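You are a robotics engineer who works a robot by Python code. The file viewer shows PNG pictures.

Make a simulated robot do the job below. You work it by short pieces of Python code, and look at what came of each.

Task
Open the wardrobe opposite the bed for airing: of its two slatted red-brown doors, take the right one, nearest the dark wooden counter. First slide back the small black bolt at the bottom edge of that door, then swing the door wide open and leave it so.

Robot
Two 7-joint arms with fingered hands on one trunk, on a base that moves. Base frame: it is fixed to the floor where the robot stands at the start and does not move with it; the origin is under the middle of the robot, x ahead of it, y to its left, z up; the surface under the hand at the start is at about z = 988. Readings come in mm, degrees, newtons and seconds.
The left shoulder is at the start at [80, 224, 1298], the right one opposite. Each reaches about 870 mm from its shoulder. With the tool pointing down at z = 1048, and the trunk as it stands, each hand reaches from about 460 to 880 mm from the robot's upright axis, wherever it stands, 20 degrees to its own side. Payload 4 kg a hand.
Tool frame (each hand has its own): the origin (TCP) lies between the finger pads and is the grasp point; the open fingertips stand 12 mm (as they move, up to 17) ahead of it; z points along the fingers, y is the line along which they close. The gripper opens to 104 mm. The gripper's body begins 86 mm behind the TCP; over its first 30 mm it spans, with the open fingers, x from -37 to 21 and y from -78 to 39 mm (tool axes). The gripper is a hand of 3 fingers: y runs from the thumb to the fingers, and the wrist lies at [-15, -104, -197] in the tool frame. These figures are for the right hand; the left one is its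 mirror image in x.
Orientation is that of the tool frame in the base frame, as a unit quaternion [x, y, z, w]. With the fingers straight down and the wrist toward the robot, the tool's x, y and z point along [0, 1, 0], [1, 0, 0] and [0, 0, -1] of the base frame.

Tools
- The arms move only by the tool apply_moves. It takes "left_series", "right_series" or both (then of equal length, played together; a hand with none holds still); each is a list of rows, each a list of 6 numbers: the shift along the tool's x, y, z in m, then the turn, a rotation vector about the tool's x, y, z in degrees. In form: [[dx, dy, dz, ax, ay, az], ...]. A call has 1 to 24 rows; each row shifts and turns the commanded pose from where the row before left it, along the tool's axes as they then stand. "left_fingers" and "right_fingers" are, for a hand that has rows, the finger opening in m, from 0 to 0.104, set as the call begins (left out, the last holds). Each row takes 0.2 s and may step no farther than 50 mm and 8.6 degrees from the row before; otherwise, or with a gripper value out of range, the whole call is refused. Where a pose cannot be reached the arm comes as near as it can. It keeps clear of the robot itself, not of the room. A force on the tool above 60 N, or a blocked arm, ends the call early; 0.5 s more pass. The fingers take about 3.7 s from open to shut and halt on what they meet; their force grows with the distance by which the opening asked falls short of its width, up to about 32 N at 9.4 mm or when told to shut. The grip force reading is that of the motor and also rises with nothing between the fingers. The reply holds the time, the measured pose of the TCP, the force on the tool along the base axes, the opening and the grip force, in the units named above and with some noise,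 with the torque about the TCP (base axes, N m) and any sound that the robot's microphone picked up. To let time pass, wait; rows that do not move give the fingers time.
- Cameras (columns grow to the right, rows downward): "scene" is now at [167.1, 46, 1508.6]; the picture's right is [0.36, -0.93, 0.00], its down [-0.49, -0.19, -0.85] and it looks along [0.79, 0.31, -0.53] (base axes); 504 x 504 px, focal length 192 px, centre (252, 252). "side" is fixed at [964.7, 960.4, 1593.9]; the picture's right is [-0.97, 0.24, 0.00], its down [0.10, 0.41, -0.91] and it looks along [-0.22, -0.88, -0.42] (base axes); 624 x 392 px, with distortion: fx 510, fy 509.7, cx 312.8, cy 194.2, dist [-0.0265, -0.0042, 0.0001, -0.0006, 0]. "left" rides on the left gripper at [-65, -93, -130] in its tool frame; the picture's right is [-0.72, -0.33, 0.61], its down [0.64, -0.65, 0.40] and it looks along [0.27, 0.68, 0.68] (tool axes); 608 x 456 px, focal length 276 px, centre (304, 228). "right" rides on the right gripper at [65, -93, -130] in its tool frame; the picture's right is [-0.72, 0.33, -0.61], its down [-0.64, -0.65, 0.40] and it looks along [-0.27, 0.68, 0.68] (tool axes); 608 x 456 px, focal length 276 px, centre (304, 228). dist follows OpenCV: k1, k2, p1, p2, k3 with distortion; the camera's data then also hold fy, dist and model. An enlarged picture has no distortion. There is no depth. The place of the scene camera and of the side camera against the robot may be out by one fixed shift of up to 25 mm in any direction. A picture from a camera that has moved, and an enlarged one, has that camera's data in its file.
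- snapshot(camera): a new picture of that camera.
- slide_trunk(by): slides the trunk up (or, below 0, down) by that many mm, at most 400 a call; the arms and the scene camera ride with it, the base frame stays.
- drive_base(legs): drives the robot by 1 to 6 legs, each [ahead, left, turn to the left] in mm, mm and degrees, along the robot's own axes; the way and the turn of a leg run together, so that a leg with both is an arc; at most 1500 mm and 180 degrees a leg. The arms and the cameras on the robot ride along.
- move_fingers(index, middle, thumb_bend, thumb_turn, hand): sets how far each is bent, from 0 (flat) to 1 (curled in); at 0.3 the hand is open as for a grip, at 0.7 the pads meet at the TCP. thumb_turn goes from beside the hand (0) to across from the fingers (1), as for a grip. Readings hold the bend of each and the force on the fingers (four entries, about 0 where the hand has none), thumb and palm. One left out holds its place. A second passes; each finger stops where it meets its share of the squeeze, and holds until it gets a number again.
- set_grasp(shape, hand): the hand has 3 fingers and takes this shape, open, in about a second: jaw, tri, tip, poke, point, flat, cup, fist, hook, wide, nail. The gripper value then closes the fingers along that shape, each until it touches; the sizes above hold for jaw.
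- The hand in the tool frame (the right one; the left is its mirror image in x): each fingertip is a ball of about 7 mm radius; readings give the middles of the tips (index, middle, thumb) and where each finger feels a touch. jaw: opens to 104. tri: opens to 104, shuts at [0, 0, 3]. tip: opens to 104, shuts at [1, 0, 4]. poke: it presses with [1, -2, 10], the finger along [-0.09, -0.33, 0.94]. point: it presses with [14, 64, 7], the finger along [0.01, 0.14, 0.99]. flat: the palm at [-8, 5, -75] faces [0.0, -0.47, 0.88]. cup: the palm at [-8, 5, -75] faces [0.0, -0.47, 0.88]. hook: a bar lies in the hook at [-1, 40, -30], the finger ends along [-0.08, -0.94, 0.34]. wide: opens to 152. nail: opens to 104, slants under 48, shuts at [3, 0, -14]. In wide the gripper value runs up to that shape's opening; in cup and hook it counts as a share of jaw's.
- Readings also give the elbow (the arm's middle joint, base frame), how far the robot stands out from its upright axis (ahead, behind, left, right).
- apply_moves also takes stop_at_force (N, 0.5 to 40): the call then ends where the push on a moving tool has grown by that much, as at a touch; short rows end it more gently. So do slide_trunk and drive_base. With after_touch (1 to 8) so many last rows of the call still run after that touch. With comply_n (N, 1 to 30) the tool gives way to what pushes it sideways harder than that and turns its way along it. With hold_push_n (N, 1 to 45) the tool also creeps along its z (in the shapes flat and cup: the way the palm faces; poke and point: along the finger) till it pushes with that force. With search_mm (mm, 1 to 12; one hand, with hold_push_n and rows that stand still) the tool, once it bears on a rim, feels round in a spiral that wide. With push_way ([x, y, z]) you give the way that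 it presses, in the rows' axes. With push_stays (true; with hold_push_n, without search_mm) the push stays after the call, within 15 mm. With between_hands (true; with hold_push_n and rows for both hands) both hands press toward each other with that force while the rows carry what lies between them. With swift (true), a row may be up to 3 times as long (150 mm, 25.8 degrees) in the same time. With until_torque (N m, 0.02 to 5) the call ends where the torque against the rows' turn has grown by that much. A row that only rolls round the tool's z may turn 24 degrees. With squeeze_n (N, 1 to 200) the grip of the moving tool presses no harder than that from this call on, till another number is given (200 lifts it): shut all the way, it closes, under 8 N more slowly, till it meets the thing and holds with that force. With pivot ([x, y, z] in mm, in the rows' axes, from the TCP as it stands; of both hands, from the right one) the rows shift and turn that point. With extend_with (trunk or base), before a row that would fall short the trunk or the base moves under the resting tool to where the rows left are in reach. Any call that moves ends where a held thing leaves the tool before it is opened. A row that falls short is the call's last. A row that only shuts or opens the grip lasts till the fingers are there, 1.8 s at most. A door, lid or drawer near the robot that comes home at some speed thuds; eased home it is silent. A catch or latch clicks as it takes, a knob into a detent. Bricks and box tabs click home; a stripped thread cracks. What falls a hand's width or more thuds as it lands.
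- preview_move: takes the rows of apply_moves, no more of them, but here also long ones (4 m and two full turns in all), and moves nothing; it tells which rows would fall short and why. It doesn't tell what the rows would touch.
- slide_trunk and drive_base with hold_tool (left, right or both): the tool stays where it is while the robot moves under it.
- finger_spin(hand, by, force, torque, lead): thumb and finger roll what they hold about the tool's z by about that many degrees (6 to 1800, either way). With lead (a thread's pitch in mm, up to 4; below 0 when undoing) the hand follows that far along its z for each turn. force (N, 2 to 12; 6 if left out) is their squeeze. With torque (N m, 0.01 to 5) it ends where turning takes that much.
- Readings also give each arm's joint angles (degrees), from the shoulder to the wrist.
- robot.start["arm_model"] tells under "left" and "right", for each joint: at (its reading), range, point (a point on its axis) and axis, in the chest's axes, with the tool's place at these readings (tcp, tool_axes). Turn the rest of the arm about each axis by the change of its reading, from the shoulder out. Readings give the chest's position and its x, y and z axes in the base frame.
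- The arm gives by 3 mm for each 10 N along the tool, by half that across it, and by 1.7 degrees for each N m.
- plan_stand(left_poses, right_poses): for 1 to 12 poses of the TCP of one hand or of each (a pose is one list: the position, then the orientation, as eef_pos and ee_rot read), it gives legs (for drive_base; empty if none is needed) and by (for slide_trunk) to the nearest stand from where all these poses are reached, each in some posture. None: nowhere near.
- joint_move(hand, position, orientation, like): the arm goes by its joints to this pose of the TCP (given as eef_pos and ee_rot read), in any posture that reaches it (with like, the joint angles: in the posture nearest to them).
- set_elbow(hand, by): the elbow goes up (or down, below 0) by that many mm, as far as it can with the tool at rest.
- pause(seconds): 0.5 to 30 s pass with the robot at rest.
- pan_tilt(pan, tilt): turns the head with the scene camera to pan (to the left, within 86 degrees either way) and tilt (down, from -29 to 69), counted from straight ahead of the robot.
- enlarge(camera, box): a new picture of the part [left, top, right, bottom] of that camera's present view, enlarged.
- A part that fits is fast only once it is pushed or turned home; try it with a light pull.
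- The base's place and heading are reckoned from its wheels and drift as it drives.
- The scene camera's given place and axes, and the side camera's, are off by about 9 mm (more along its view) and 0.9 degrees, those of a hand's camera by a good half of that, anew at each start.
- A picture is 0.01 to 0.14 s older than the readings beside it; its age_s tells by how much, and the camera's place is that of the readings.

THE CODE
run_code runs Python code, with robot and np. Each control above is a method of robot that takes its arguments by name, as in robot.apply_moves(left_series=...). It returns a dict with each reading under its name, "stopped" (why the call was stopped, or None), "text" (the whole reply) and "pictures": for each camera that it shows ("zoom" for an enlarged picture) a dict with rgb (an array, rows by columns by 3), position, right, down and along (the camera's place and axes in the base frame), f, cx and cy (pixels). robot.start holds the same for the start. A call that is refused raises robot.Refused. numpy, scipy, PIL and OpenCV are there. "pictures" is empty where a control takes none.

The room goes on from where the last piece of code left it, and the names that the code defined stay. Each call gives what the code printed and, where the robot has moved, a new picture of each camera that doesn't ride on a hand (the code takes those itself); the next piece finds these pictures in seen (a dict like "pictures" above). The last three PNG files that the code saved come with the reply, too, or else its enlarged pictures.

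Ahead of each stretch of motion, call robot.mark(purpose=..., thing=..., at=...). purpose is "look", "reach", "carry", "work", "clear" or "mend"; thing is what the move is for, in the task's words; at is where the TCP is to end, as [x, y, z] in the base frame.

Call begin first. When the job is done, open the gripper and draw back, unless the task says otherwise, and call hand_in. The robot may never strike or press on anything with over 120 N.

Request:
begin()

```text
The code runs in /workdir/runs/start0.
time: 0.0
left_eef_pos: [470.2, 393.8, 1320.6]
left_ee_rot: [0.707, 0.707, -0.001, 0.0]
left_force: [0.0, 0.6, -0.2]
left_moment: [-0.04, 0.0, 0.01]
left_finger_gap: 103.4
left_finger_force: 0.0
left_shape: jaw
left_bend: [0.3, 0.3, 0.3, 0.97]
left_finger forces: [0.0, 0.0, 0.0, 0.0, 0.1, 0.0]
left_fingertips: [[-6.4, 57.9, 3.0], [11.2, 59.6, 4.2], [0.1, -59.2, 1.4]]
left_joint angles: [27.3, 87.9, 15.8, 112.9, 87.0, -96.7, 29.4]
left_elbow: [149.2, 537.0, 1318.0]
right_eef_pos: [610.2, -124.9, 1362.9]
right_ee_rot: [0.707, 0.707, 0.0, 0.0]
right_force: [-0.4, 0.0, -0.6]
right_moment: [-0.02, -0.01, 0.01]
right_finger_gap: 103.6
right_finger_force: 0.2
right_shape: jaw
right_bend: [0.3, 0.3, 0.3, 0.97]
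right_finger forces: [0.1, 0.1, 0.0, 0.0, 0.1, 0.0]
right_fingertips: [[6.4, 58.0, 3.0], [-10.8, 59.5, 3.8], [0.0, -59.4, 1.5]]
right_joint angles: [95.7, 56.8, -52.4, 92.9, -104.5, 95.9, -125.8]
right_elbow: [348.6, -379.7, 1414.0]
trunk travel left (down, up): [-711.0, 229.0]
robot x, y, heading: [-2.3, 1.8, -0.1]
stands out: [686.0, 341.0, 608.0, 456.0]
chest position: [4.0, 1.6, 1294.4]
chest axes: [[1.0, 0.0, -0.0024], [0.0, 1.0, -0.0011], [0.0024, 0.0011, 1.0]]
head pan, tilt: [21.3, 31.6]
at 0 s; pictures: scene, side
```

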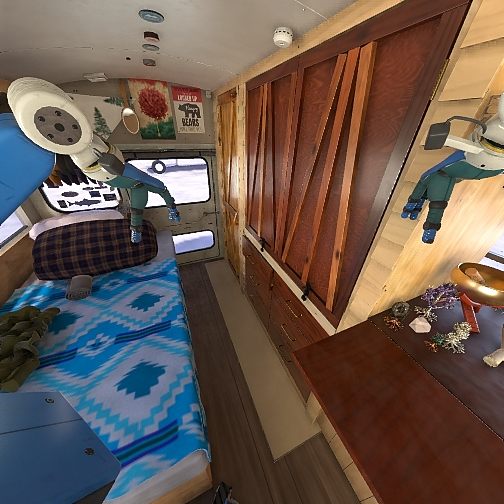

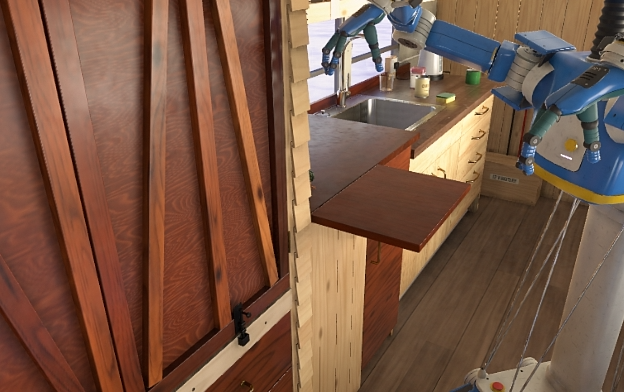

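```python
from PIL import Image
import json
S=robot.start
print(S.keys())
for k,v in S['pictures'].items():
    print(k,{a:b for a,b in v.items() if a!='rgb'})
print(json.dumps(S['arm_model']))
def save(p,name,scale=1):
    im=Image.fromarray(np.asarray(p['rgb']).astype(np.uint8))
    if scale!=1: im=im.resize((int(im.width*scale),int(im.height*scale)),Image.LANCZOS)
    im.save(name)
z1=robot.enlarge(camera='scene',box=[265,250,349,334])['pictures']['zoom']
z2=robot.enlarge(camera='side',box=[200,290,290,360])['pictures']['zoom']
save(S['pictures']['scene'],'a.png',2)
save(z1,'z1.png');save(z2,'z2.png')
for v in (z1,z2): print({a:b for a,b in v.items() if a!='rgb'},v['rgb'].shape)
```

```text
dict_keys(['stopped', 'text', 'time', 'left_eef_pos', 'left_ee_rot', 'left_force', 'left_moment', 'left_finger_gap', 'left_finger_force', 'left_shape', 'left_bend', 'left_finger forces', 'left_fingertips', 'left_joint angles', 'left_elbow', 'right_eef_pos', 'right_ee_rot', 'right_force', 'right_moment', 'right_finger_gap', 'right_finger_force', 'right_shape', 'right_bend', 'right_finger forces', 'right_fingertips', 'right_joint angles', 'right_elbow', 'trunk travel left (down, up)', 'robot x, y, heading', 'stands out', 'chest position', 'chest axes', 'head pan, tilt', 'pictures', 'arm_model'])
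scene {'position': array([ 167.1,   46. , 1508.6]), 'right': array([ 3.637e-01, -9.315e-01,  2.000e-04]), 'down': array([-0.4902, -0.1916, -0.8503]), 'along': array([ 0.7921,  0.3092, -0.5263]), 'f': 191.6, 'cx': 252.0, 'cy': 252.0, 'age_s': 0.052}
right {'position': array([ 516.6,  -58.8, 1492. ]), 'right': array([ 0.3278, -0.7185,  0.6135]), 'down': array([-0.651 , -0.6423, -0.4045]), 'along': array([ 0.6847, -0.2667, -0.6783]), 'f': 276.4, 'cx': 304.0, 'cy': 228.0, 'age_s': 0.032}
left {'position': array([ 375.7,  329.5, 1452.4]), 'right': array([-0.3262, -0.7199, -0.6126]), 'down': array([-0.6532,  0.6401, -0.4044]), 'along': array([ 0.6833,  0.2683, -0.6791]), 'f': 276.4, 'cx': 304.0, 'cy': 228.0, 'age_s': 0.037}
side {'position': array([ 964.7,  960.4, 1593.9]), 'right': array([-0.9699,  0.2434,  0.    ]), 'down': array([ 0.1032,  0.4113, -0.9056]), 'along': array([-0.2204, -0.8784, -0.4241]), 'f': 510.0, 'cx': 312.8, 'cy': 194.2, 'fy': 509.7, 'dist': array([-0.0265, -0.0042,  0.0001, -0.0006,  0.    ]), 'model': 'radial', 'age_s': 0.061}
{"left": {"at": [27.29, 87.86, 15.77, 112.91, 87.0, -96.67, 29.42], "range": [[-66.0, 170.0], [-23.0, 147.0], [-147.0, 147.0], [2.0, 144.0], [-164.0, 164.0], [-115.0, 115.0], [-172.0, 172.0]], "point": [[66.9, 153.6, 1.2], [76.4, 222.9, 3.5], [91.0, 317.8, 3.4], [147.0, 535.8, 23.3], [223.2, 511.8, 94.0], [357.9, 405.5, 227.9], [391.1, 405.6, 184.1]], "axis": [[0.0007, -0.955, -0.2966], [0.8877, -0.136, 0.44], [-0.1518, -0.9884, 0.0007], [0.6597, -0.1018, -0.7446], [-0.6189, 0.4884, -0.6151], [-0.3912, -0.8708, -0.2978], [-0.6046, -0.0008, 0.7965]], "slides": [false, false, false, false, false, false, false], "tcp": [463.0, 390.6, 31.0], "tool_axes": [[-0.0002, 1.0, 0.0009], [1.0, 0.0002, 0.0035], [0.0035, 0.0009, -1.0]]}, "right":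 {"at": [95.66, 56.76, -52.41, 92.95, -104.48, 95.88, -125.82], "range": [[-66.0, 170.0], [-23.0, 147.0], [-147.0, 147.0], [2.0, 144.0], [-164.0, 164.0], [-115.0, 115.0], [-172.0, 172.0]], "point": [[66.9, -156.4, 0.9], [87.5, -219.7, 22.5], [161.0, -276.0, 47.7], [346.0, -384.1, 119.9], [410.7, -317.9, 172.9], [498.0, -142.5, 267.5], [531.2, -142.4, 223.7]], "axis": [[-0.0007, -0.9557, 0.2945], [0.1008, -0.293, -0.9508], [0.7665, -0.5864, 0.262], [-0.4668, -0.2285, 0.8543], [0.4012, 0.8062, 0.4348], [-0.6463, 0.5855, -0.4894], [0.6046, 0.0016, -0.7965]], "slides": [false, false, false, false, false, false, false], "tcp": [603.1, -127.0, 70.7], "tool_axes": [[-0.0007, 1.0, 0.0015], [1.0, 0.0007, 0.0035], [0.0035, 0.0015, -1.0]]}}
{'position': array([ 167.1,   46. , 1508.6]), 'right': array([ 3.637e-01, -9.315e-01,  2.000e-04]), 'down': array([-0.4902, -0.1916, -0.8503]), 'along': array([ 0.7921,  0.3092, -0.5263]), 'f': 1149.4, 'cx': -78.0, 'cy': 12.0, 'age_s': 0.052} (504, 504, 3)
{'position': array([ 964.7,  960.4, 1593.9]), 'right': array([-0.9699,  0.2434,  0.    ]), 'down': array([ 0.1032,  0.4113, -0.9056]), 'along': array([-0.2204, -0.8784, -0.4241]), 'f': 2805.9, 'cx': 686.1, 'cy': -528.2, 'age_s': 0.061} (388, 624, 3)
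at 0 s; pictures: a.png, z1.png, z2.png
```

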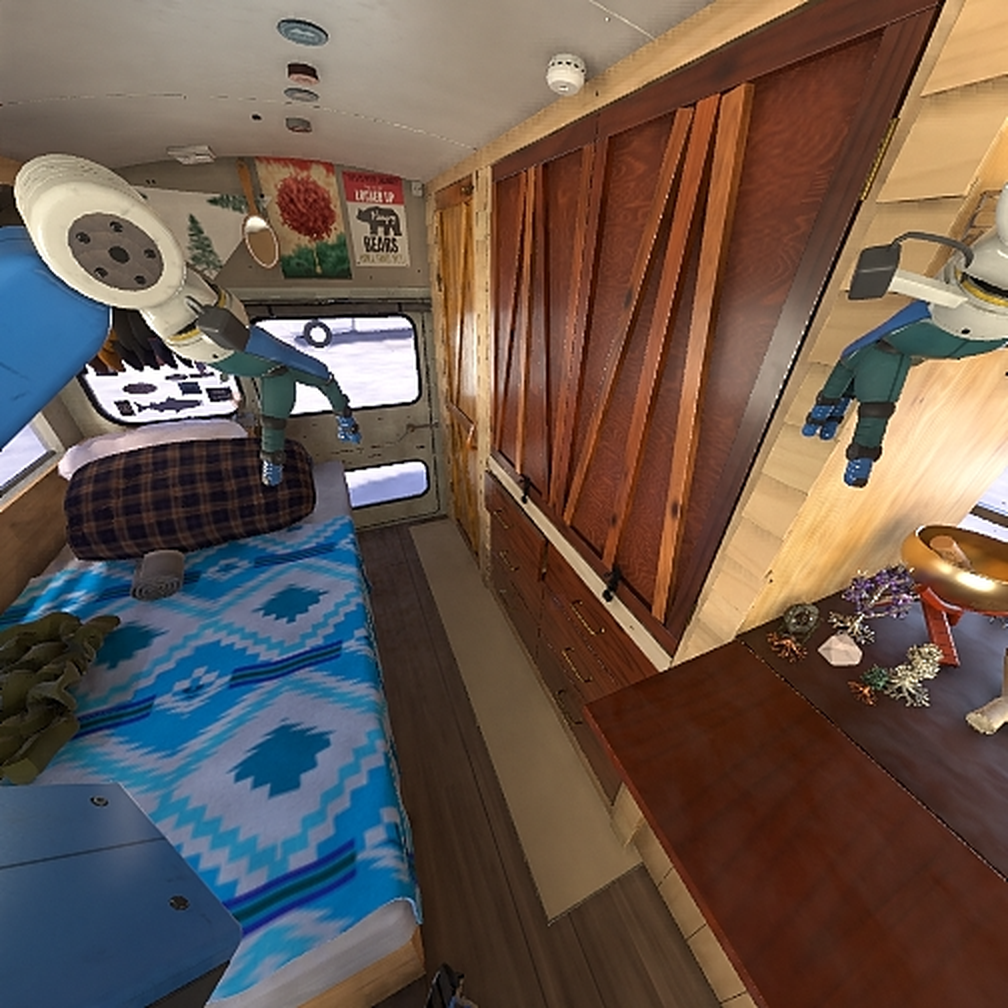

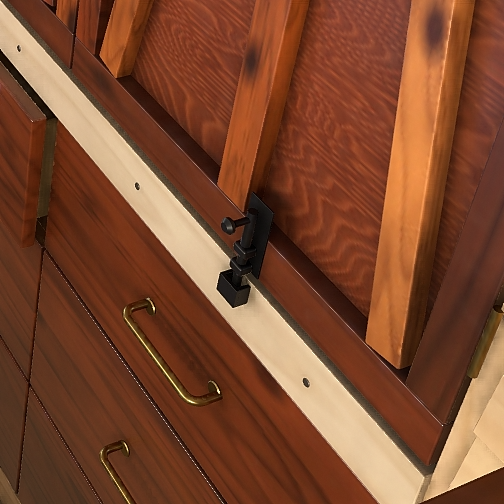

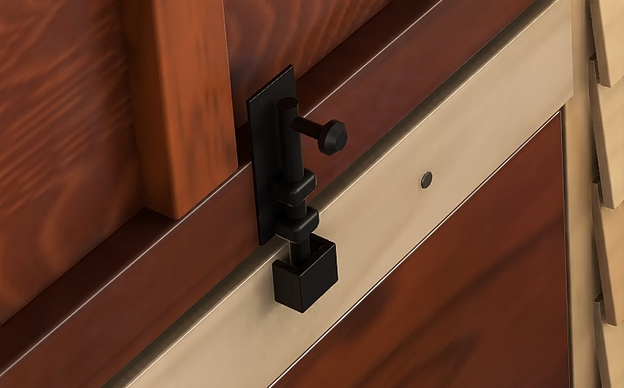

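```python
import cv2
def ray(p,u,v):
    f=p['f'];fy=p.get('fy',f)
    if 'dist' in p and p['dist'] is not None:
        K=np.array([[f,0,p['cx']],[0,fy,p['cy']],[0,0,1.]])
        x,y=cv2.undistortPoints(np.array([[[u,v]]],float),K,np.array(p['dist'],float))[0,0]
    else: x=(u-p['cx'])/f;y=(v-p['cy'])/fy
    d=np.array(p['along'])+x*np.array(p['right'])+y*np.array(p['down'])
    return np.array(p['position'],float),d/np.linalg.norm(d)
def tri(*obs):
    A=np.zeros((3,3));b=np.zeros(3);rs=[ray(*o) for o in obs]
    for o,d in rs:
        M=np.eye(3)-np.outer(d,d);A+=M;b+=M@o
    X=np.linalg.solve(A,b)
    return X.round(1),[round(float(np.linalg.norm(np.cross(X-o,d))),1) for o,d in rs]
def onplane(p,u,v,n,c):
    o,d=ray(p,u,v);n=np.array(n,float);t=(c-n@o)/(n@d);return (o+t*d).round(1)
def proj(p,X):
    d=np.array(X,float)-p['position'];z=d@p['along']
    return np.array([p['cx']+p['f']*(d@p['right'])/z,p['cy']+p.get('fy',p['f'])*(d@p['down'])/z])
P0=S['pictures']
print('knob',tri((z1,227,227),(z2,335,138)))
print('plate top corners',tri((z1,273,212),(z2,292,65)),tri((z1,251,192),(z2,249,101)))
print('keeper',tri((z1,233,307),(z2,338,279)))
print('screw',tri((z1,306,382),(z2,426,180)))
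sc,sd=P0['scene'],P0['side']
print('counter corner',tri((sc,292.5,352),(sd,419,245)))
print('counter corner2',tri((sc,368,319),(sd,311,215)))
print('slat1 bottom',tri((z1,117,78),(sd,162,381)))
print('slat3 bottom',tri((z1,401,368),(sd,279,281)))
save(P0['right'],'r.png',1.5);save(P0['left'],'l.png',1.5);save(sd,'s.png',2)
```

```text
knob (array([883.1,  69.7, 892.5]), [0.3, 0.3])
plate top corners (array([895.5,  38.7, 907.4]), [0.7, 0.7]) (array([914.3,  57.6, 907.1]), [0.3, 0.3])
keeper (array([884.4,  53.9, 809.4]), [0.7, 0.7])
screw (array([837.5, -10.5, 799. ]), [0.0, 0.0])
counter corner (array([ 488.6,   52.4, 1000. ]), [0.0, 0.0])
counter corner2 (array([ 689.5, -154. ,  997.6]), [0.5, 0.5])
slat1 bottom (array([1067.1,  201.1,  878. ]), [3.6, 3.6])
slat3 bottom (array([794.7, -62.3, 879.3]), [2.9, 2.9])
at 0 s; pictures: r.png, l.png, s.png
```

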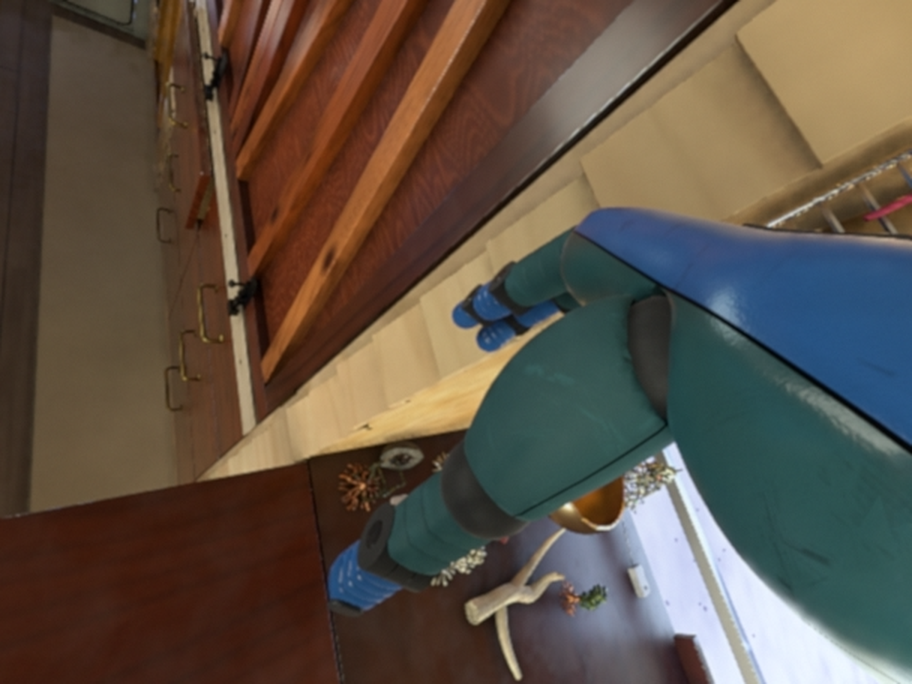

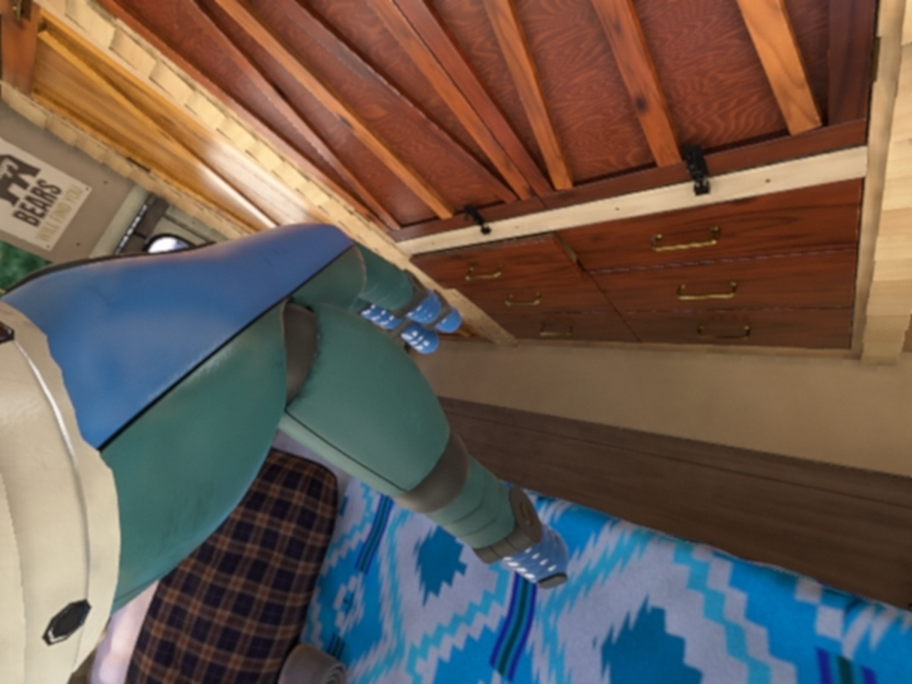

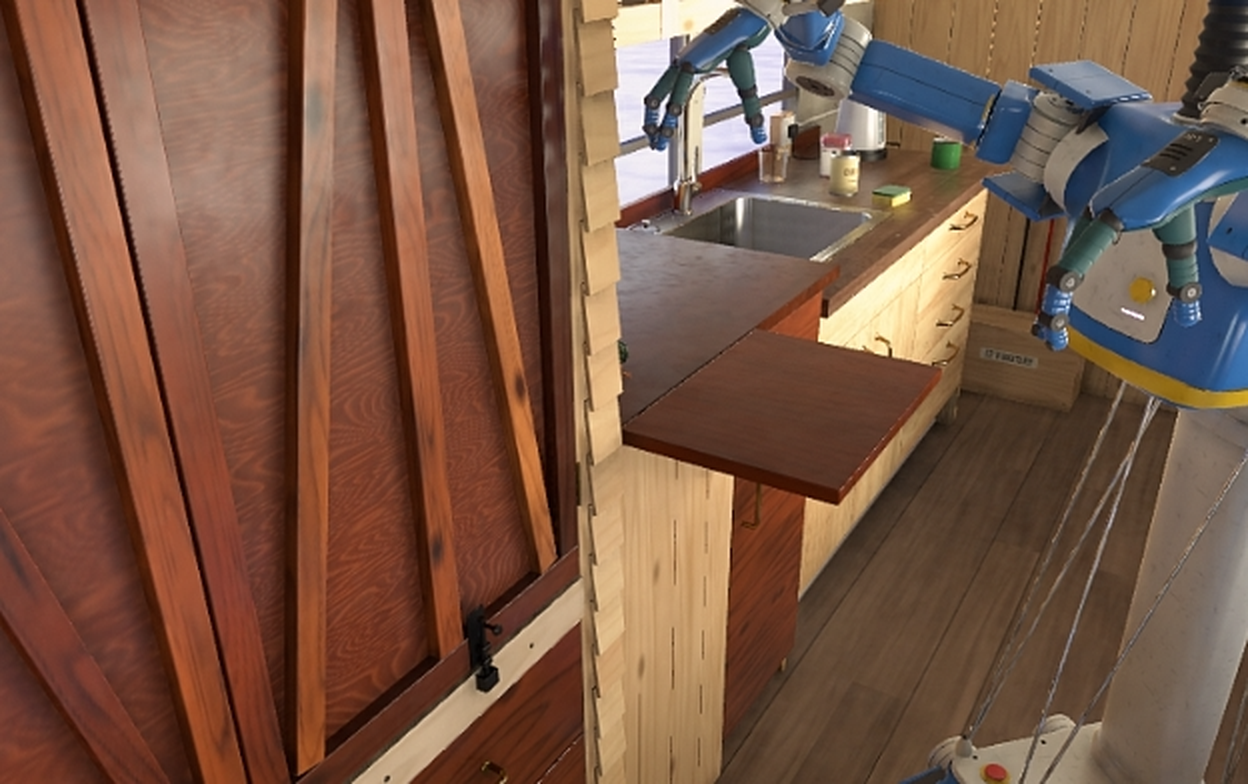

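```python
z3=robot.enlarge(camera='left',box=[412,72,514,148])['pictures']['zoom']
z4=robot.enlarge(camera='right',box=[110,160,212,236])['pictures']['zoom']
z5=robot.enlarge(camera='left',box=[330,0,608,208])['pictures']['zoom']
save(z3,'z3.png',1.5);save(z4,'z4.png',1.5);save(z5,'z5.png',1.5)
```

```text
at 0 s; pictures: z3.png, z4.png, z5.png
```

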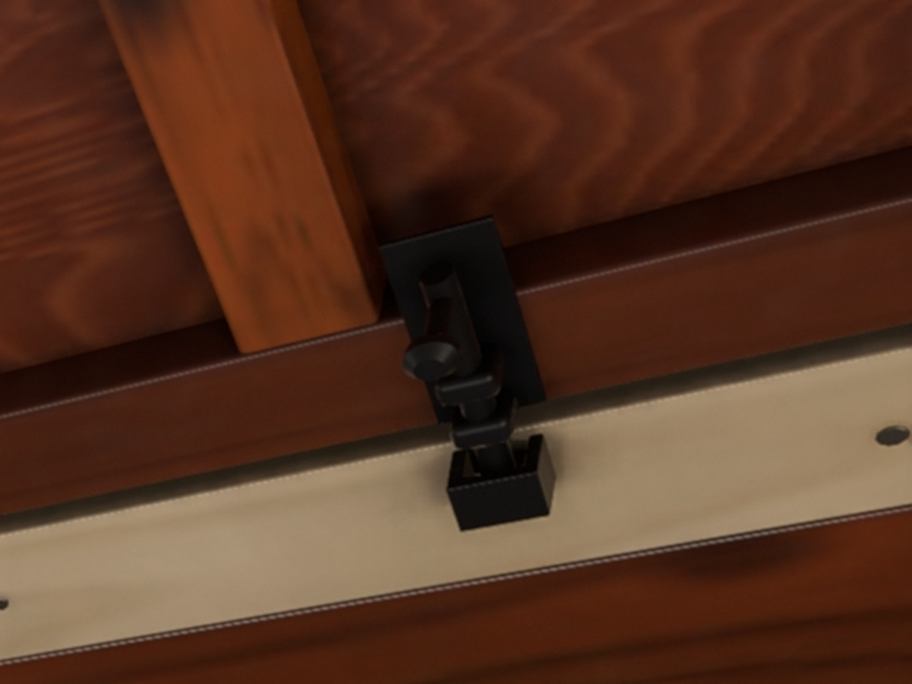

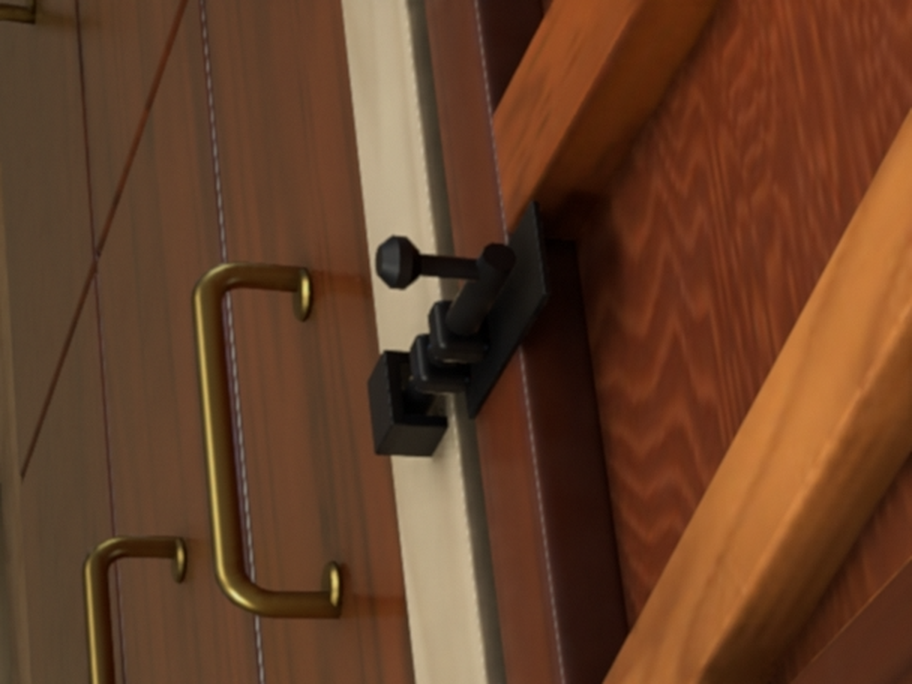

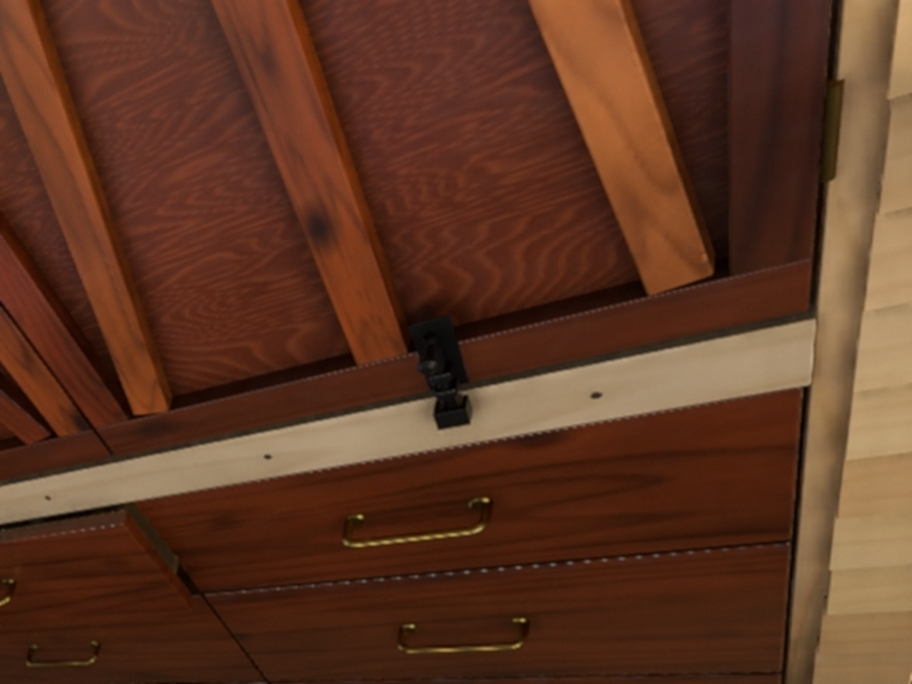

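```python
def s(p,u,v,k=1.5): return (p,u/k,v/k)
U=np.array([1,1,0])/2**.5; N=np.array([-1,1,0])/2**.5; Z=np.array([0,0,1.])
RM=np.array([U,N,Z])
def room(X): return (RM@np.array(X,float)).round(1)
def base(r): return RM.T@np.array(r,float)
def T(name,*o):
    X,e=tri(*o);print(name,X,'room',room(X),e);return X
T('knob',s(z3,430,359),s(z4,397,262))
T('knob L+side',s(z3,430,359),(z2,332,137))
T('knob all',s(z3,430,359),s(z4,397,262),(z2,332,137),(z1,228,226))
T('plate tr',s(z3,493,216),s(z4,548,294))
T('plate tl',s(z3,381,246),s(z4,535,201))
T('plate br',s(z3,546,400),s(z4,471,418))
T('bolt top',s(z3,437,273),s(z4,498,258))
T('keeper front bottom r',s(z3,549,514),s(z4,376,454))
T('keeper front top r',s(z3,537,472),s(z4,392,425))
T('keeper front top l',s(z3,448,489),s(z4,385,351))
L0,R0=P0['left'],P0['right']
T('door bottom hinge corner',s(z5,808,311),s(R0,257,422))
T('door bottom hinge corner',s(z5,808,311),(z1,430,470))
T('slat3 br',s(z5,712,275),(z1,401,368))
T('slat1 br',s(z5,167,410),(z1,117,78))
T('slat1 br',s(z5,167,410),(sd,162,381))
T('slat1 bl',s(z5,135,415),(sd,149,387))
T('free edge bottom',s(z5,110,455),(z1,72,67))
T('free edge rail top',s(z5,94,430),(z1,75,36))
T('screw',s(z5,596,396),(z1,306,382),(z2,426,180))
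T('screw2',s(z5,268,457),(z1,137,186))
T('screw3',s(z5,48,498),(z1,19,48))
T('counter corner',(sc,292.5,352),(sd,419,245))
T('counter corner2',(sc,368,319),(sd,311,215))
for nm,(u,v) in dict(leafc=(470.5,185),leafb=(378,164),cnt=(418,132)).items(): print(nm,room(onplane(sd,u,v,Z,998)))
for nm,(u,v) in dict(bedfloor=(424,985),rug1=(549,922),rug2=(641,864),rug3=(410,527),wall=(612,805),rear=(442,518)).items(): print(nm,room(onplane(sc,u/2,v/2,Z,0)))
for h in (400,500,600):
  for nm,(u,v) in dict(bedc=(415,900),bedf=(352,520),bed3=(240,960)).items(): print(h,nm,room(onplane(sc,u/2,v/2,Z,h)))
  print(room(onplane(L0,540/1.5,493/1.5,Z,h)),room(onplane(L0,905/1.5,605/1.5,Z,h)))
```

```text
knob [878.1  69.4 905.6] room [ 670.  -571.8  905.6] [6.2, 6.2]
knob L+side [884.   62.3 888.7] room [ 669.1 -581.   888.7] [1.4, 1.4]
knob all [884.   69.2 895.5] room [ 674.  -576.2  895.5] [6.6, 7.6, 2.3, 1.7]
plate tr [889.   38.5 919.3] room [ 655.8 -601.4  919.3] [6.3, 6.3]
plate tl [907.2  57.  920.2] room [ 681.8 -601.2  920.2] [6.7, 6.7]
plate br [888.3  39.2 851. ] room [ 655.8 -600.4  851. ] [6.5, 6.5]
bolt top [892.2  53.7 913.5] room [ 668.9 -592.9  913.5] [6.1, 6.1]
keeper front bottom r [878.   52.7 824.1] room [ 658.1 -583.6  824.1] [6.2, 6.2]
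keeper front top r [877.8  52.6 842. ] room [ 657.9 -583.5  842. ] [6.1, 6.1]
keeper front top l [893.5  67.8 842.5] room [ 679.7 -583.9  842.5] [6.3, 6.3]
door bottom hinge corner [759.  -88.6 844.9] room [ 474.  -599.3  844.9] [5.0, 5.0]
door bottom hinge corner [757.1 -93.6 836.8] room [ 469.2 -601.5  836.8] [1.4, 1.4]
slat3 br [789.5 -62.7 887.6] room [ 513.9 -602.6  887.6] [0.3, 0.3]
slat1 br [1037.3  194.2  901. ] room [ 870.8 -596.2  901. ] [1.3, 1.3]
slat1 br [1068.4  190.2  868.8] room [ 890.  -621.   868.8] [4.3, 4.3]
slat1 bl [1089.2  210.6  876. ] room [ 919.1 -621.3  876. ] [1.8, 1.8]
free edge bottom [1087.8  248.2  866.7] room [ 944.7 -593.7  866.7] [1.9, 1.9]
free edge rail top [1082.9  246.8  905.9] room [ 940.2 -591.2  905.9] [2.3, 2.3]
screw [836.5 -13.1 799. ] room [ 582.2 -600.8  799. ] [4.0, 2.7, 1.8]
screw2 [984.3 156.4 826.8] room [ 806.6 -585.4  826.8] [0.6, 0.6]
screw3 [1132.9  315.8  844.5] room [1024.4 -577.8  844.5] [2.4, 2.4]
counter corner [ 488.6   52.4 1000. ] room [ 382.5 -308.4 1000. ] [0.0, 0.0]
counter corner2 [ 689.5 -154.   997.6] room [ 378.7 -596.4  997.6] [0.5, 0.5]
leafc [ -16.9 -299.9  998. ]
leafb [ -29.2 -595.7  998. ]
cnt [-402.7 -601.3  998. ]
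bedfloor [394.4  23.    0. ]
rug1 [ 364.2 -312.5    0. ]
rug2 [ 358.2 -621.4    0. ]
rug3 [2367.1 -357.7    0. ]
wall [ 513.1 -633.6    0. ]
rear [2386.5 -587.9    0. ]
400 bedc [445.5 -15.1 400. ]
400 bedf [1961.7  -25.2  400. ]
400 bed3 [497.8 304.1 400. ]
[1074.   -51.3  400. ] [410.4 -42.4 400. ]
500 bedc [419.  -21.4 500. ]
500 bedf [1798.2  -30.6  500. ]
500 bed3 [466.5 268.9 500. ]
[1019.4  -49.5  500. ] [418.8 -41.5 500. ]
600 bedc [392.4 -27.8 600. ]
600 bedf [1634.9  -36.1  600. ]
600 bed3 [435.2 233.8 600. ]
[964.7 -47.7 600. ] [427.2 -40.6 600. ]
at 0 s; pictures: none, as the robot has not moved
```

```python
z6=robot.enlarge(camera='side',box=[420,264,624,392])['pictures']['zoom']
save(z6,'z6.png',1.5)
robot.mark(purpose='look',thing='floor around the base and the counter',at=S['left_eef_pos'])
r=robot.pan_tilt(pan=-5,tilt=62)
print(r['text'])
sc2=robot.snapshot(camera='scene')['pictures']['scene']
save(sc2,'a.png',2)
```

```text
time: 1.4
left_eef_pos: [469.9, 393.9, 1320.4]
left_ee_rot: [0.707, 0.707, -0.001, 0.0]
left_force: [0.2, 0.0, 0.4]
left_moment: [-0.02, 0.02, 0.0]
left_finger_gap: 103.4
left_finger_force: 0.0
left_shape: jaw
left_bend: [0.3, 0.3, 0.3, 0.97]
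left_finger forces: [0.0, 0.0, 0.0, 0.0, 0.0, 0.0]
left_fingertips: [[-6.4, 57.9, 3.0], [11.2, 59.6, 4.2], [0.1, -59.2, 1.4]]
left_joint angles: [27.2, 87.8, 15.9, 112.9, 87.0, -96.7, 29.4]
left_elbow: [149.2, 537.0, 1318.0]
right_eef_pos: [610.1, -125.2, 1362.6]
right_ee_rot: [0.707, 0.707, 0.0, 0.0]
right_force: [0.1, 0.1, 1.4]
right_moment: [-0.01, -0.04, -0.03]
right_finger_gap: 103.6
right_finger_force: 0.1
right_shape: jaw
right_bend: [0.3, 0.3, 0.3, 0.97]
right_finger forces: [0.1, 0.0, 0.1, 0.0, 0.0, 0.0]
right_fingertips: [[6.4, 58.0, 3.0], [-10.8, 59.5, 3.8], [0.0, -59.4, 1.5]]
right_joint angles: [95.6, 56.8, -52.4, 92.9, -104.5, 95.9, -125.9]
right_elbow: [348.6, -379.7, 1414.0]
trunk travel left (down, up): [-711.0, 229.0]
robot x, y, heading: [-2.3, 1.8, -0.1]
stands out: [686.0, 341.0, 608.0, 456.0]
chest position: [4.0, 1.6, 1294.4]
chest axes: [[1.0, 0.0, -0.0024], [0.0, 1.0, -0.0011], [0.0024, 0.0011, 1.0]]
head pan, tilt: [-4.9, 61.9]
at 1 s; pictures: scene, side, z6.png, a.png
```

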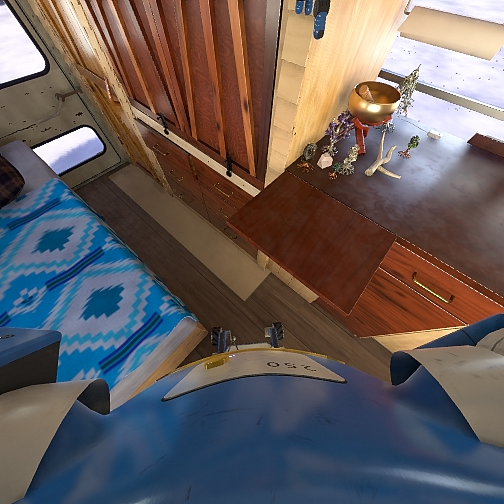

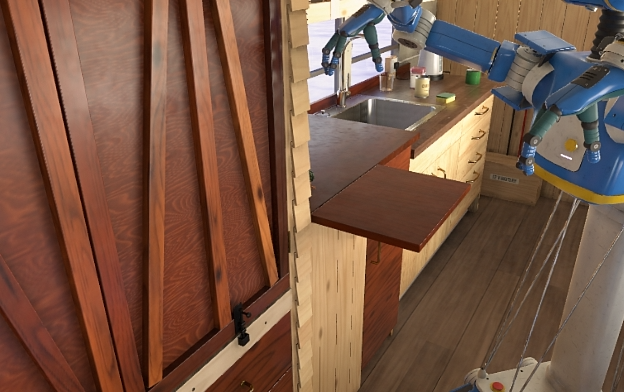

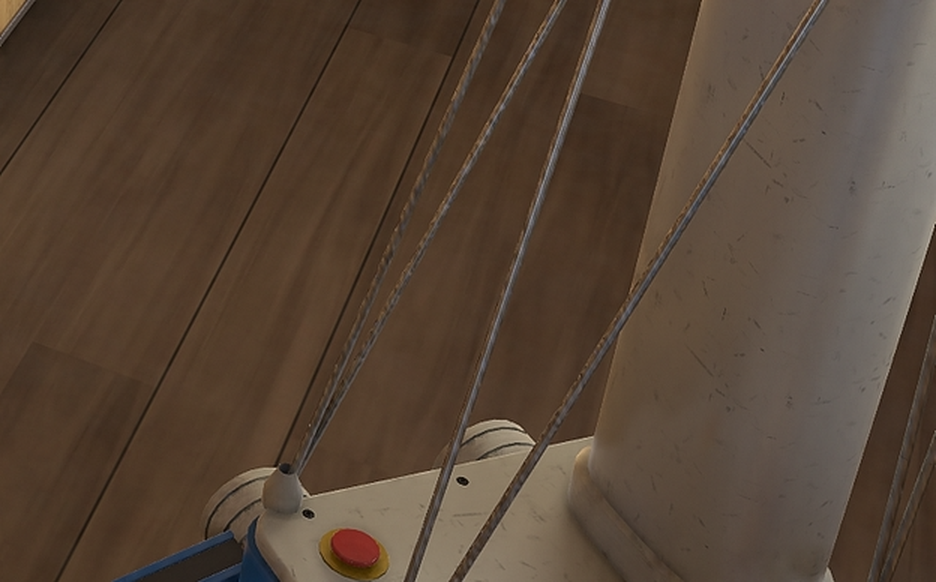

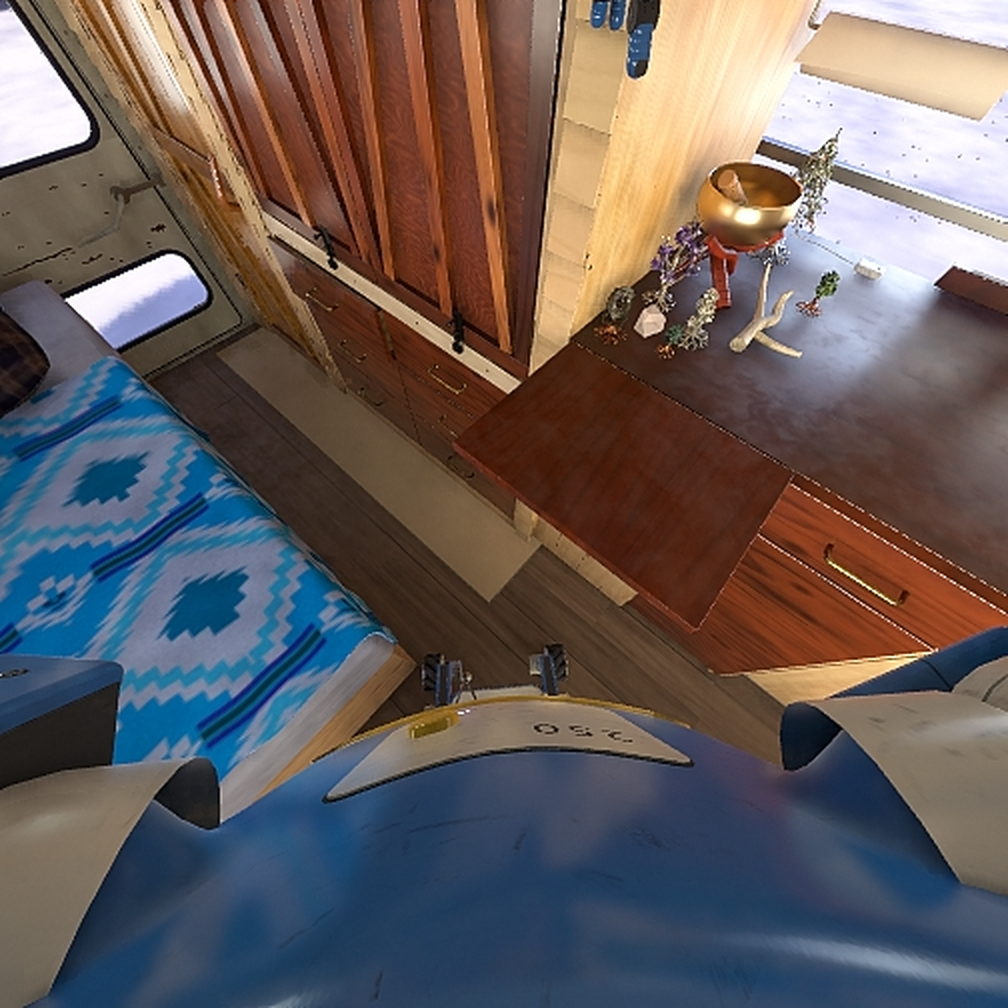

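```python
print({a:b for a,b in sc2.items() if a!='rgb'})
z7=robot.enlarge(camera='scene',box=[170,270,310,410])['pictures']['zoom'];save(z7,'z7.png',2)
for h in (0,60,120,200,300):
    print(h,[ (onplane(sc2,u/2,v/2,Z,h)[:2],room(onplane(sc2,u/2,v/2,Z,h))[:2]) for u,v in ((427,656),(562,647),(417,664))])
T('wheelL',(sc2,443/2,655/2),(sc,445/2,966/2))
T('bed frame corner',(sc2,417/2,664/2),(sc,424/2,975/2))
T('bed top corner',(sc2,385/2,632/2),(sc,410/2,900/2))
T('leaf corner',(sc2,452/2,440/2),(sd,419,245))
T('leaf corner b',(sc2,696/2,630/2),(sd,470.5,185))
T('leaf corner c',(sc2,793/2,473/2),(sd,378,164))
T('chest front',(sc2,430/2,725/2),(sd,571,145))
for nm,(u,v) in dict(topL=(598,113),topHinge=(940,5),hingeU=(880,160),slat1top=(685,110),slat2top=(708,98),slat3top=(738,88)).items(): print(nm,room(onplane(sc,u/2,v/2,N,-600)))
```

```text
{'position': array([ 135.3,   -5.5, 1453.5]), 'right': array([-0.0859, -0.9963,  0.0013]), 'down': array([-0.8801,  0.0752, -0.4689]), 'along': array([ 0.467 , -0.0414, -0.8833]), 'f': 191.6, 'cx': 252.0, 'cy': 252.0, 'age_s': 0.035}
0 [(array([319. , 250.8]), array([402.9, -48.2])), (array([ 307.8, -231. ]), array([  54.3, -381. ])), (array([295.6, 285.6]), array([411. ,  -7.1]))]
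60 [(array([311.4, 240.3]), array([390.1, -50.3])), (array([ 300.7, -221.7]), array([  55.9, -369.4])), (array([289. , 273.6]), array([397.8, -10.9]))]
120 [(array([303.8, 229.7]), array([377.2, -52.4])), (array([ 293.6, -212.4]), array([  57.4, -357.8])), (array([282.4, 261.6]), array([384.7, -14.7]))]
200 [(array([293.7, 215.6]), array([360.1, -55.2])), (array([ 284.1, -199.9]), array([  59.5, -342.2])), (array([273.5, 245.6]), array([367.1, -19.7]))]
300 [(array([281.1, 197.9]), array([338.7, -58.8])), (array([ 272.2, -184.4]), array([  62.1, -322.9])), (array([262.5, 225.5]), array([345.1, -26.2]))]
wheelL [240.9 135.7 657.8] room [266.3 -74.4 657.8] [32.0, 32.0]
bed frame corner [276.9 276.3  98.3] room [391.2  -0.4  98.3] [12.9, 12.9]
bed top corner [331.3 305.2 390.6] room [450.1 -18.5 390.6] [13.7, 13.7]
leaf corner [486.9  42.6 996.6] room [ 374.4 -314.2  996.6] [3.5, 3.5]
leaf corner b [ 194.5 -233.8  993.6] room [ -27.8 -302.9  993.6] [0.7, 0.7]
leaf corner c [ 396.7 -445.6  993. ] room [ -34.6 -595.6  993. ] [3.7, 3.7]
chest front [ 127.4   38.8 1204.6] room [ 117.5  -62.6 1204.6] [3.6, 3.6]
topL [ 922.1 -600.  1733.3]
topHinge [ 445.3 -600.  1688.9]
hingeU [ 444.8 -600.  1593.9]
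slat1top [ 713.7 -600.  1689.2]
slat2top [ 676.3 -600.  1691.7]
slat3top [ 631.8 -600.  1689.3]
at 1 s; pictures: z7.png
```

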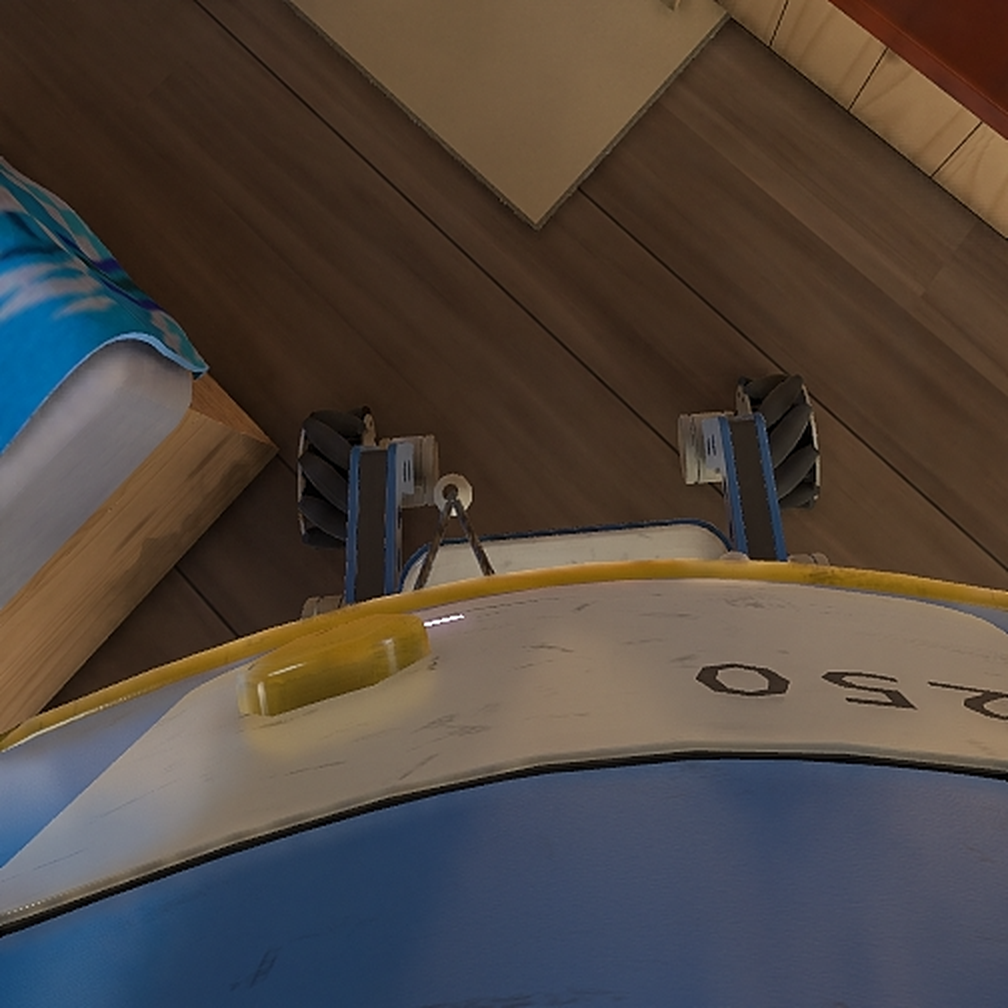

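```python
from scipy.spatial.transform import Rotation as Rot, Slerp
AM=S['arm_model']
def fk(q,hand='left'):
    m=AM[hand];R=np.eye(3);t=np.zeros(3);pts=[];axs=[]
    for i in range(7):
        p=np.array(m['point'][i]);a=np.array(m['axis'][i]);a=a/np.linalg.norm(a)
        pts.append(R@p+t);axs.append(R@a)
        Ri=Rot.from_rotvec(a*np.radians(q[i]-m['at'][i])).as_matrix()
        t=R@(p-Ri@p)+t;R=R@Ri
    return R@np.array(m['tcp'])+t,R@np.array(m['tool_axes']).T,np.array(pts),np.array(axs)
def ik(q,p,R,hand='left',it=40):
    q=np.array(q,float);rg=np.array(AM[hand]['range'])
    for _ in range(it):
        P,Q,pts,axs=fk(q,hand)
        e=np.r_[p-P,200*Rot.from_matrix(R@Q.T).as_rotvec()]
        if np.linalg.norm(e)<.3:break
        J=np.vstack([np.cross(axs,P-pts).T,200*axs.T])
        dq=J.T@np.linalg.solve(J@J.T+100*np.eye(6),e)
        q=np.clip(q+np.clip(np.degrees(dq),-10,10),rg[:,0],rg[:,1])
    return q,np.linalg.norm(e)
H=np.array([468.,-600,0])
def dm(th):
    t=np.radians(th);return np.array([np.cos(t),np.sin(t),0]),np.array([-np.sin(t),np.cos(t),0])
def ori(yaw,pitch,rho):
    # room-frame: tool z = -m(yaw) pitched down; y = d(yaw) rolled toward down by rho. returns base-frame matrix
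    d,m=dm(yaw);p=np.radians(pitch);r=np.radians(rho)
    z=-m*np.cos(p)-Z*np.sin(p);dn=m*np.sin(p)-Z*np.cos(p)
    y=d*np.cos(r)+dn*np.sin(r);x=np.cross(y,z)
    return RM.T@np.array([x,y,z]).T
def doorpt(th,a,b,z):
    d,m=dm(th);return base(H+a*d+b*m+z*Z)
def interp(p0,R0,p1,R1,n):
    sl=Slerp([0,1],Rot.from_matrix([R0,R1]))
    return [(p0+(p1-p0)*t,sl(t).as_matrix()) for t in np.linspace(0,1,n+1)[1:]]
def rows_of(p,R,poses):
    out=[]
    for p1,R1 in poses:
        out.append([*(R.T@(p1-p)/1000),*np.degrees(Rot.from_matrix(R.T@R1).as_rotvec())]);p,R=p1,R1
    return [[float(x) for x in r] for r in out]
def pose(r,h='left'): return np.array(r[h+'_eef_pos'],float),Rot.from_quat(r[h+'_ee_rot']).as_matrix()
def leafd(X):
    x=RM@X;lo=np.array([-30,-620,962]);hi=np.array([384,-302,992]);return np.linalg.norm(np.maximum(0,np.maximum(lo-x,x-hi)))
def sim(poses,q,chest,every=4):
    for i,(p,R) in enumerate(poses):
        q,e=ik(q,p-chest,R);P,Q,pts,_=fk(q);pts=pts+chest
        if i%every==every-1 or i==len(poses)-1:
            fa=min(leafd(pts[3]+(pts[5]-pts[3])*t) for t in np.linspace(0,1,8))
            print(i,'e%.0f'%e,q.round(0),'elb',room(pts[3]).round(0),'wr',room(pts[5]).round(0),'leaf fa %.0f cam %.0f'%(fa,leafd(p+R@np.array([-65,-93,-130]))))
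    return q
shift=np.array([100,-80,0.]);chest=np.array(r['chest position'])+shift
p0,R0m=pose(r);p0=p0+shift
for rho in (45,70,90):
    print('rho',rho)
    Rg=ori(5,15,rho);pg=doorpt(0,202,22,895)
    print(np.degrees(Rot.from_matrix(R0m.T@Rg).magnitude()))
    path=interp(p0,R0m,pg-Rg[:,2]*70,Rg,20)+[(pg,Rg)]
    q=sim(path,r['left_joint angles'],chest,5)
    path2=[(doorpt(t,202,22,918),ori(5+t*.8,15,rho)) for t in np.arange(0,56,5)]
    q=sim(path2,q,chest)
    pv=robot.preview_move(left_series=rows_of(p0,R0m,path[1::2]+path[-1:]+path2))
    print(pv)
```

```text
rho 45
115.12316383226725
4 e0 [ 24.  76.   4. 116.  73. -84.  59.] elb [ 510.  123. 1245.] wr [ 584. -147. 1403.] leaf fa 468 cam 415
9 e0 [ 21.  59.  -7. 113.  53. -74.  86.] elb [ 498.   81. 1156.] wr [ 590. -201. 1278.] leaf fa 359 cam 348
14 e0 [ 20.  39. -13. 101.  33. -62. 108.] elb [ 452.   17. 1069.] wr [ 582. -265. 1150.] leaf fa 241 cam 294
19 e0 [ 22.  16. -11.  77.  14. -44. 128.] elb [ 387.  -77. 1022.] wr [ 565. -344. 1025.] leaf fa 131 cam 260
20 e0 [ 34.  11. -12.  57.  10. -36. 130.] elb [ 395. -146. 1050.] wr [ 570. -412. 1007.] leaf fa 104 cam 262
3 e0 [ 23.   7.  -8.  77.  -8. -49. 144.] elb [ 352. -114. 1015.] wr [ 526. -385. 1030.] leaf fa 81 cam 236
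7 e0 [ 12.  -2.  -8.  91. -29. -59. 157.] elb [ 280. -100.  989.] wr [ 455. -366. 1030.] leaf fa 36 cam 181
11 e0 [  4. -11. -12.  97. -50. -68. 171.] elb [ 209. -103.  986.] wr [ 379. -372. 1030.] leaf fa 26 cam 117
{'stopped': None, 'text': 'every row is in reach\nleft fingertips at the last pose, as now bent (base frame): [[587.0, 225.0, 885.0], [586.0, 214.0, 872.0], [612.0, 140.0, 961.0]]', 'every row is in reach': '', 'left fingertips at the last pose, as now bent (base frame)': [[587.0, 225.0, 885.0], [586.0, 214.0, 872.0], [612.0, 140.0, 961.0]], 'pictures': {}}
rho 70
133.19658823856116
4 e0 [ 29.  77.  -1. 113.  76. -88.  64.] elb [ 516.  115. 1260.] wr [ 593. -158. 1411.] leaf fa 474 cam 426
9 e0 [ 28.  61. -11. 108.  62. -80.  94.] elb [ 513.   68. 1179.] wr [ 610. -215. 1295.] leaf fa 375 cam 374
14 e0 [ 26.  43. -16.  96.  47. -70. 120.] elb [ 480.    7. 1099.] wr [ 611. -277. 1174.] leaf fa 270 cam 333
19 e0 [ 28.  23. -15.  73.  35. -54. 142.] elb [ 428.  -78. 1050.] wr [ 600. -349. 1054.] leaf fa 169 cam 307
20 e0 [ 40.  16. -17.  53.  34. -46. 139.] elb [ 430. -150. 1079.] wr [ 606. -416. 1036.] leaf fa 143 cam 310
3 e0 [ 28.  18. -16.  76.  18. -57. 161.] elb [ 409.  -99. 1042.] wr [ 561. -382. 1059.] leaf fa 133 cam 281
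7 e0 [ 16.   7. -10.  93.  -5. -68. 172.] elb [327. -83. 997.] wr [ 488. -354. 1059.] leaf fa 80 cam 219
11 e0 [  4. -18.  -2. 103. -33. -68. 172.] elb [ 189. -124.  994.] wr [ 408. -350. 1059.] leaf fa 51 cam 144
{'stopped': None, 'text': "left hand would fall short: row 22, 23 (row 22: the arm would meet the robot's body; short by 3.0 mm and 1.0 degrees; another posture of the arm reaches the last pose; with extend_with the robot looks for a place from which the rows are in reach)\nleft fingertips at the last pose, as now bent (base frame): [[584.0, 206.0, 869.0], [585.0, 190.0, 863.0], [614.0, 162.0, 974.0]]", 'left hand would fall short': "row 22, 23 (row 22: the arm would meet the robot's body; short by 3.0 mm and 1.0 degrees; another posture of the arm reaches the last pose; with extend_with the robot looks for a place from which the rows are in reach)", 'left fingertips at the last pose, as now bent (base frame)': [[584.0, 206.0, 869.0], [585.0, 190.0, 863.0], [614.0, 162.0, 974.0]], 'pictures': {}}
rho 90
148.44593692884862
4 e0 [ 33.  78.  -6. 110.  78. -91.  67.] elb [ 522.  106. 1270.] wr [ 602. -168. 1418.] leaf fa 478 cam 434
9 e0 [ 33.  62. -15. 102.  69. -86.  99.] elb [ 524.   54. 1195.] wr [ 631. -228. 1306.] leaf fa 387 cam 394
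14 e0 [ 31.  45. -18.  89.  60. -75. 126.] elb [ 497.   -6. 1121.] wr [ 642. -285. 1186.] leaf fa 291 cam 362
19 e0 [ 33.  26. -17.  67.  53. -60. 149.] elb [ 452.  -85. 1073.] wr [ 635. -349. 1065.] leaf fa 195 cam 339
20 e0 [ 46.  18. -19.  43.  54. -52. 142.] elb [ 449. -165. 1106.] wr [ 641. -416. 1047.] leaf fa 168 cam 343
3 e0 [ 32.  24. -20.  72.  39. -58. 169.] elb [ 440.  -93. 1064.] wr [ 595. -375. 1070.] leaf fa 168 cam 310
7 e0 [ 16.   2.   1.  93.   7. -71. 172.] elb [ 313. -102.  997.] wr [ 519. -337. 1070.] leaf fa 93 cam 241
11 e0 [  5. -23.   7. 106. -19. -69. 172.] elb [ 177. -144. 1003.] wr [ 432. -326. 1070.] leaf fa 65 cam 156
{'stopped': None, 'text': "left hand would fall short: row 22, 23 (row 22: the arm would meet the robot's body; short by 19.0 mm and 4.0 degrees; another posture of the arm reaches the last pose; with extend_with the robot looks for a place from which the rows are in reach)\nleft fingertips at the last pose, as now bent (base frame): [[584.0, 186.0, 864.0], [586.0, 169.0, 863.0], [614.0, 182.0, 977.0]]", 'left hand would fall short': "row 22, 23 (row 22: the arm would meet the robot's body; short by 19.0 mm and 4.0 degrees; another posture of the arm reaches the last pose; with extend_with the robot looks for a place from which the rows are in reach)", 'left fingertips at the last pose, as now bent (base frame)': [[584.0, 186.0, 864.0], [586.0, 169.0, 863.0], [614.0, 182.0, 977.0]], 'pictures': {}}
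at 1 s; pictures: scene, side
```

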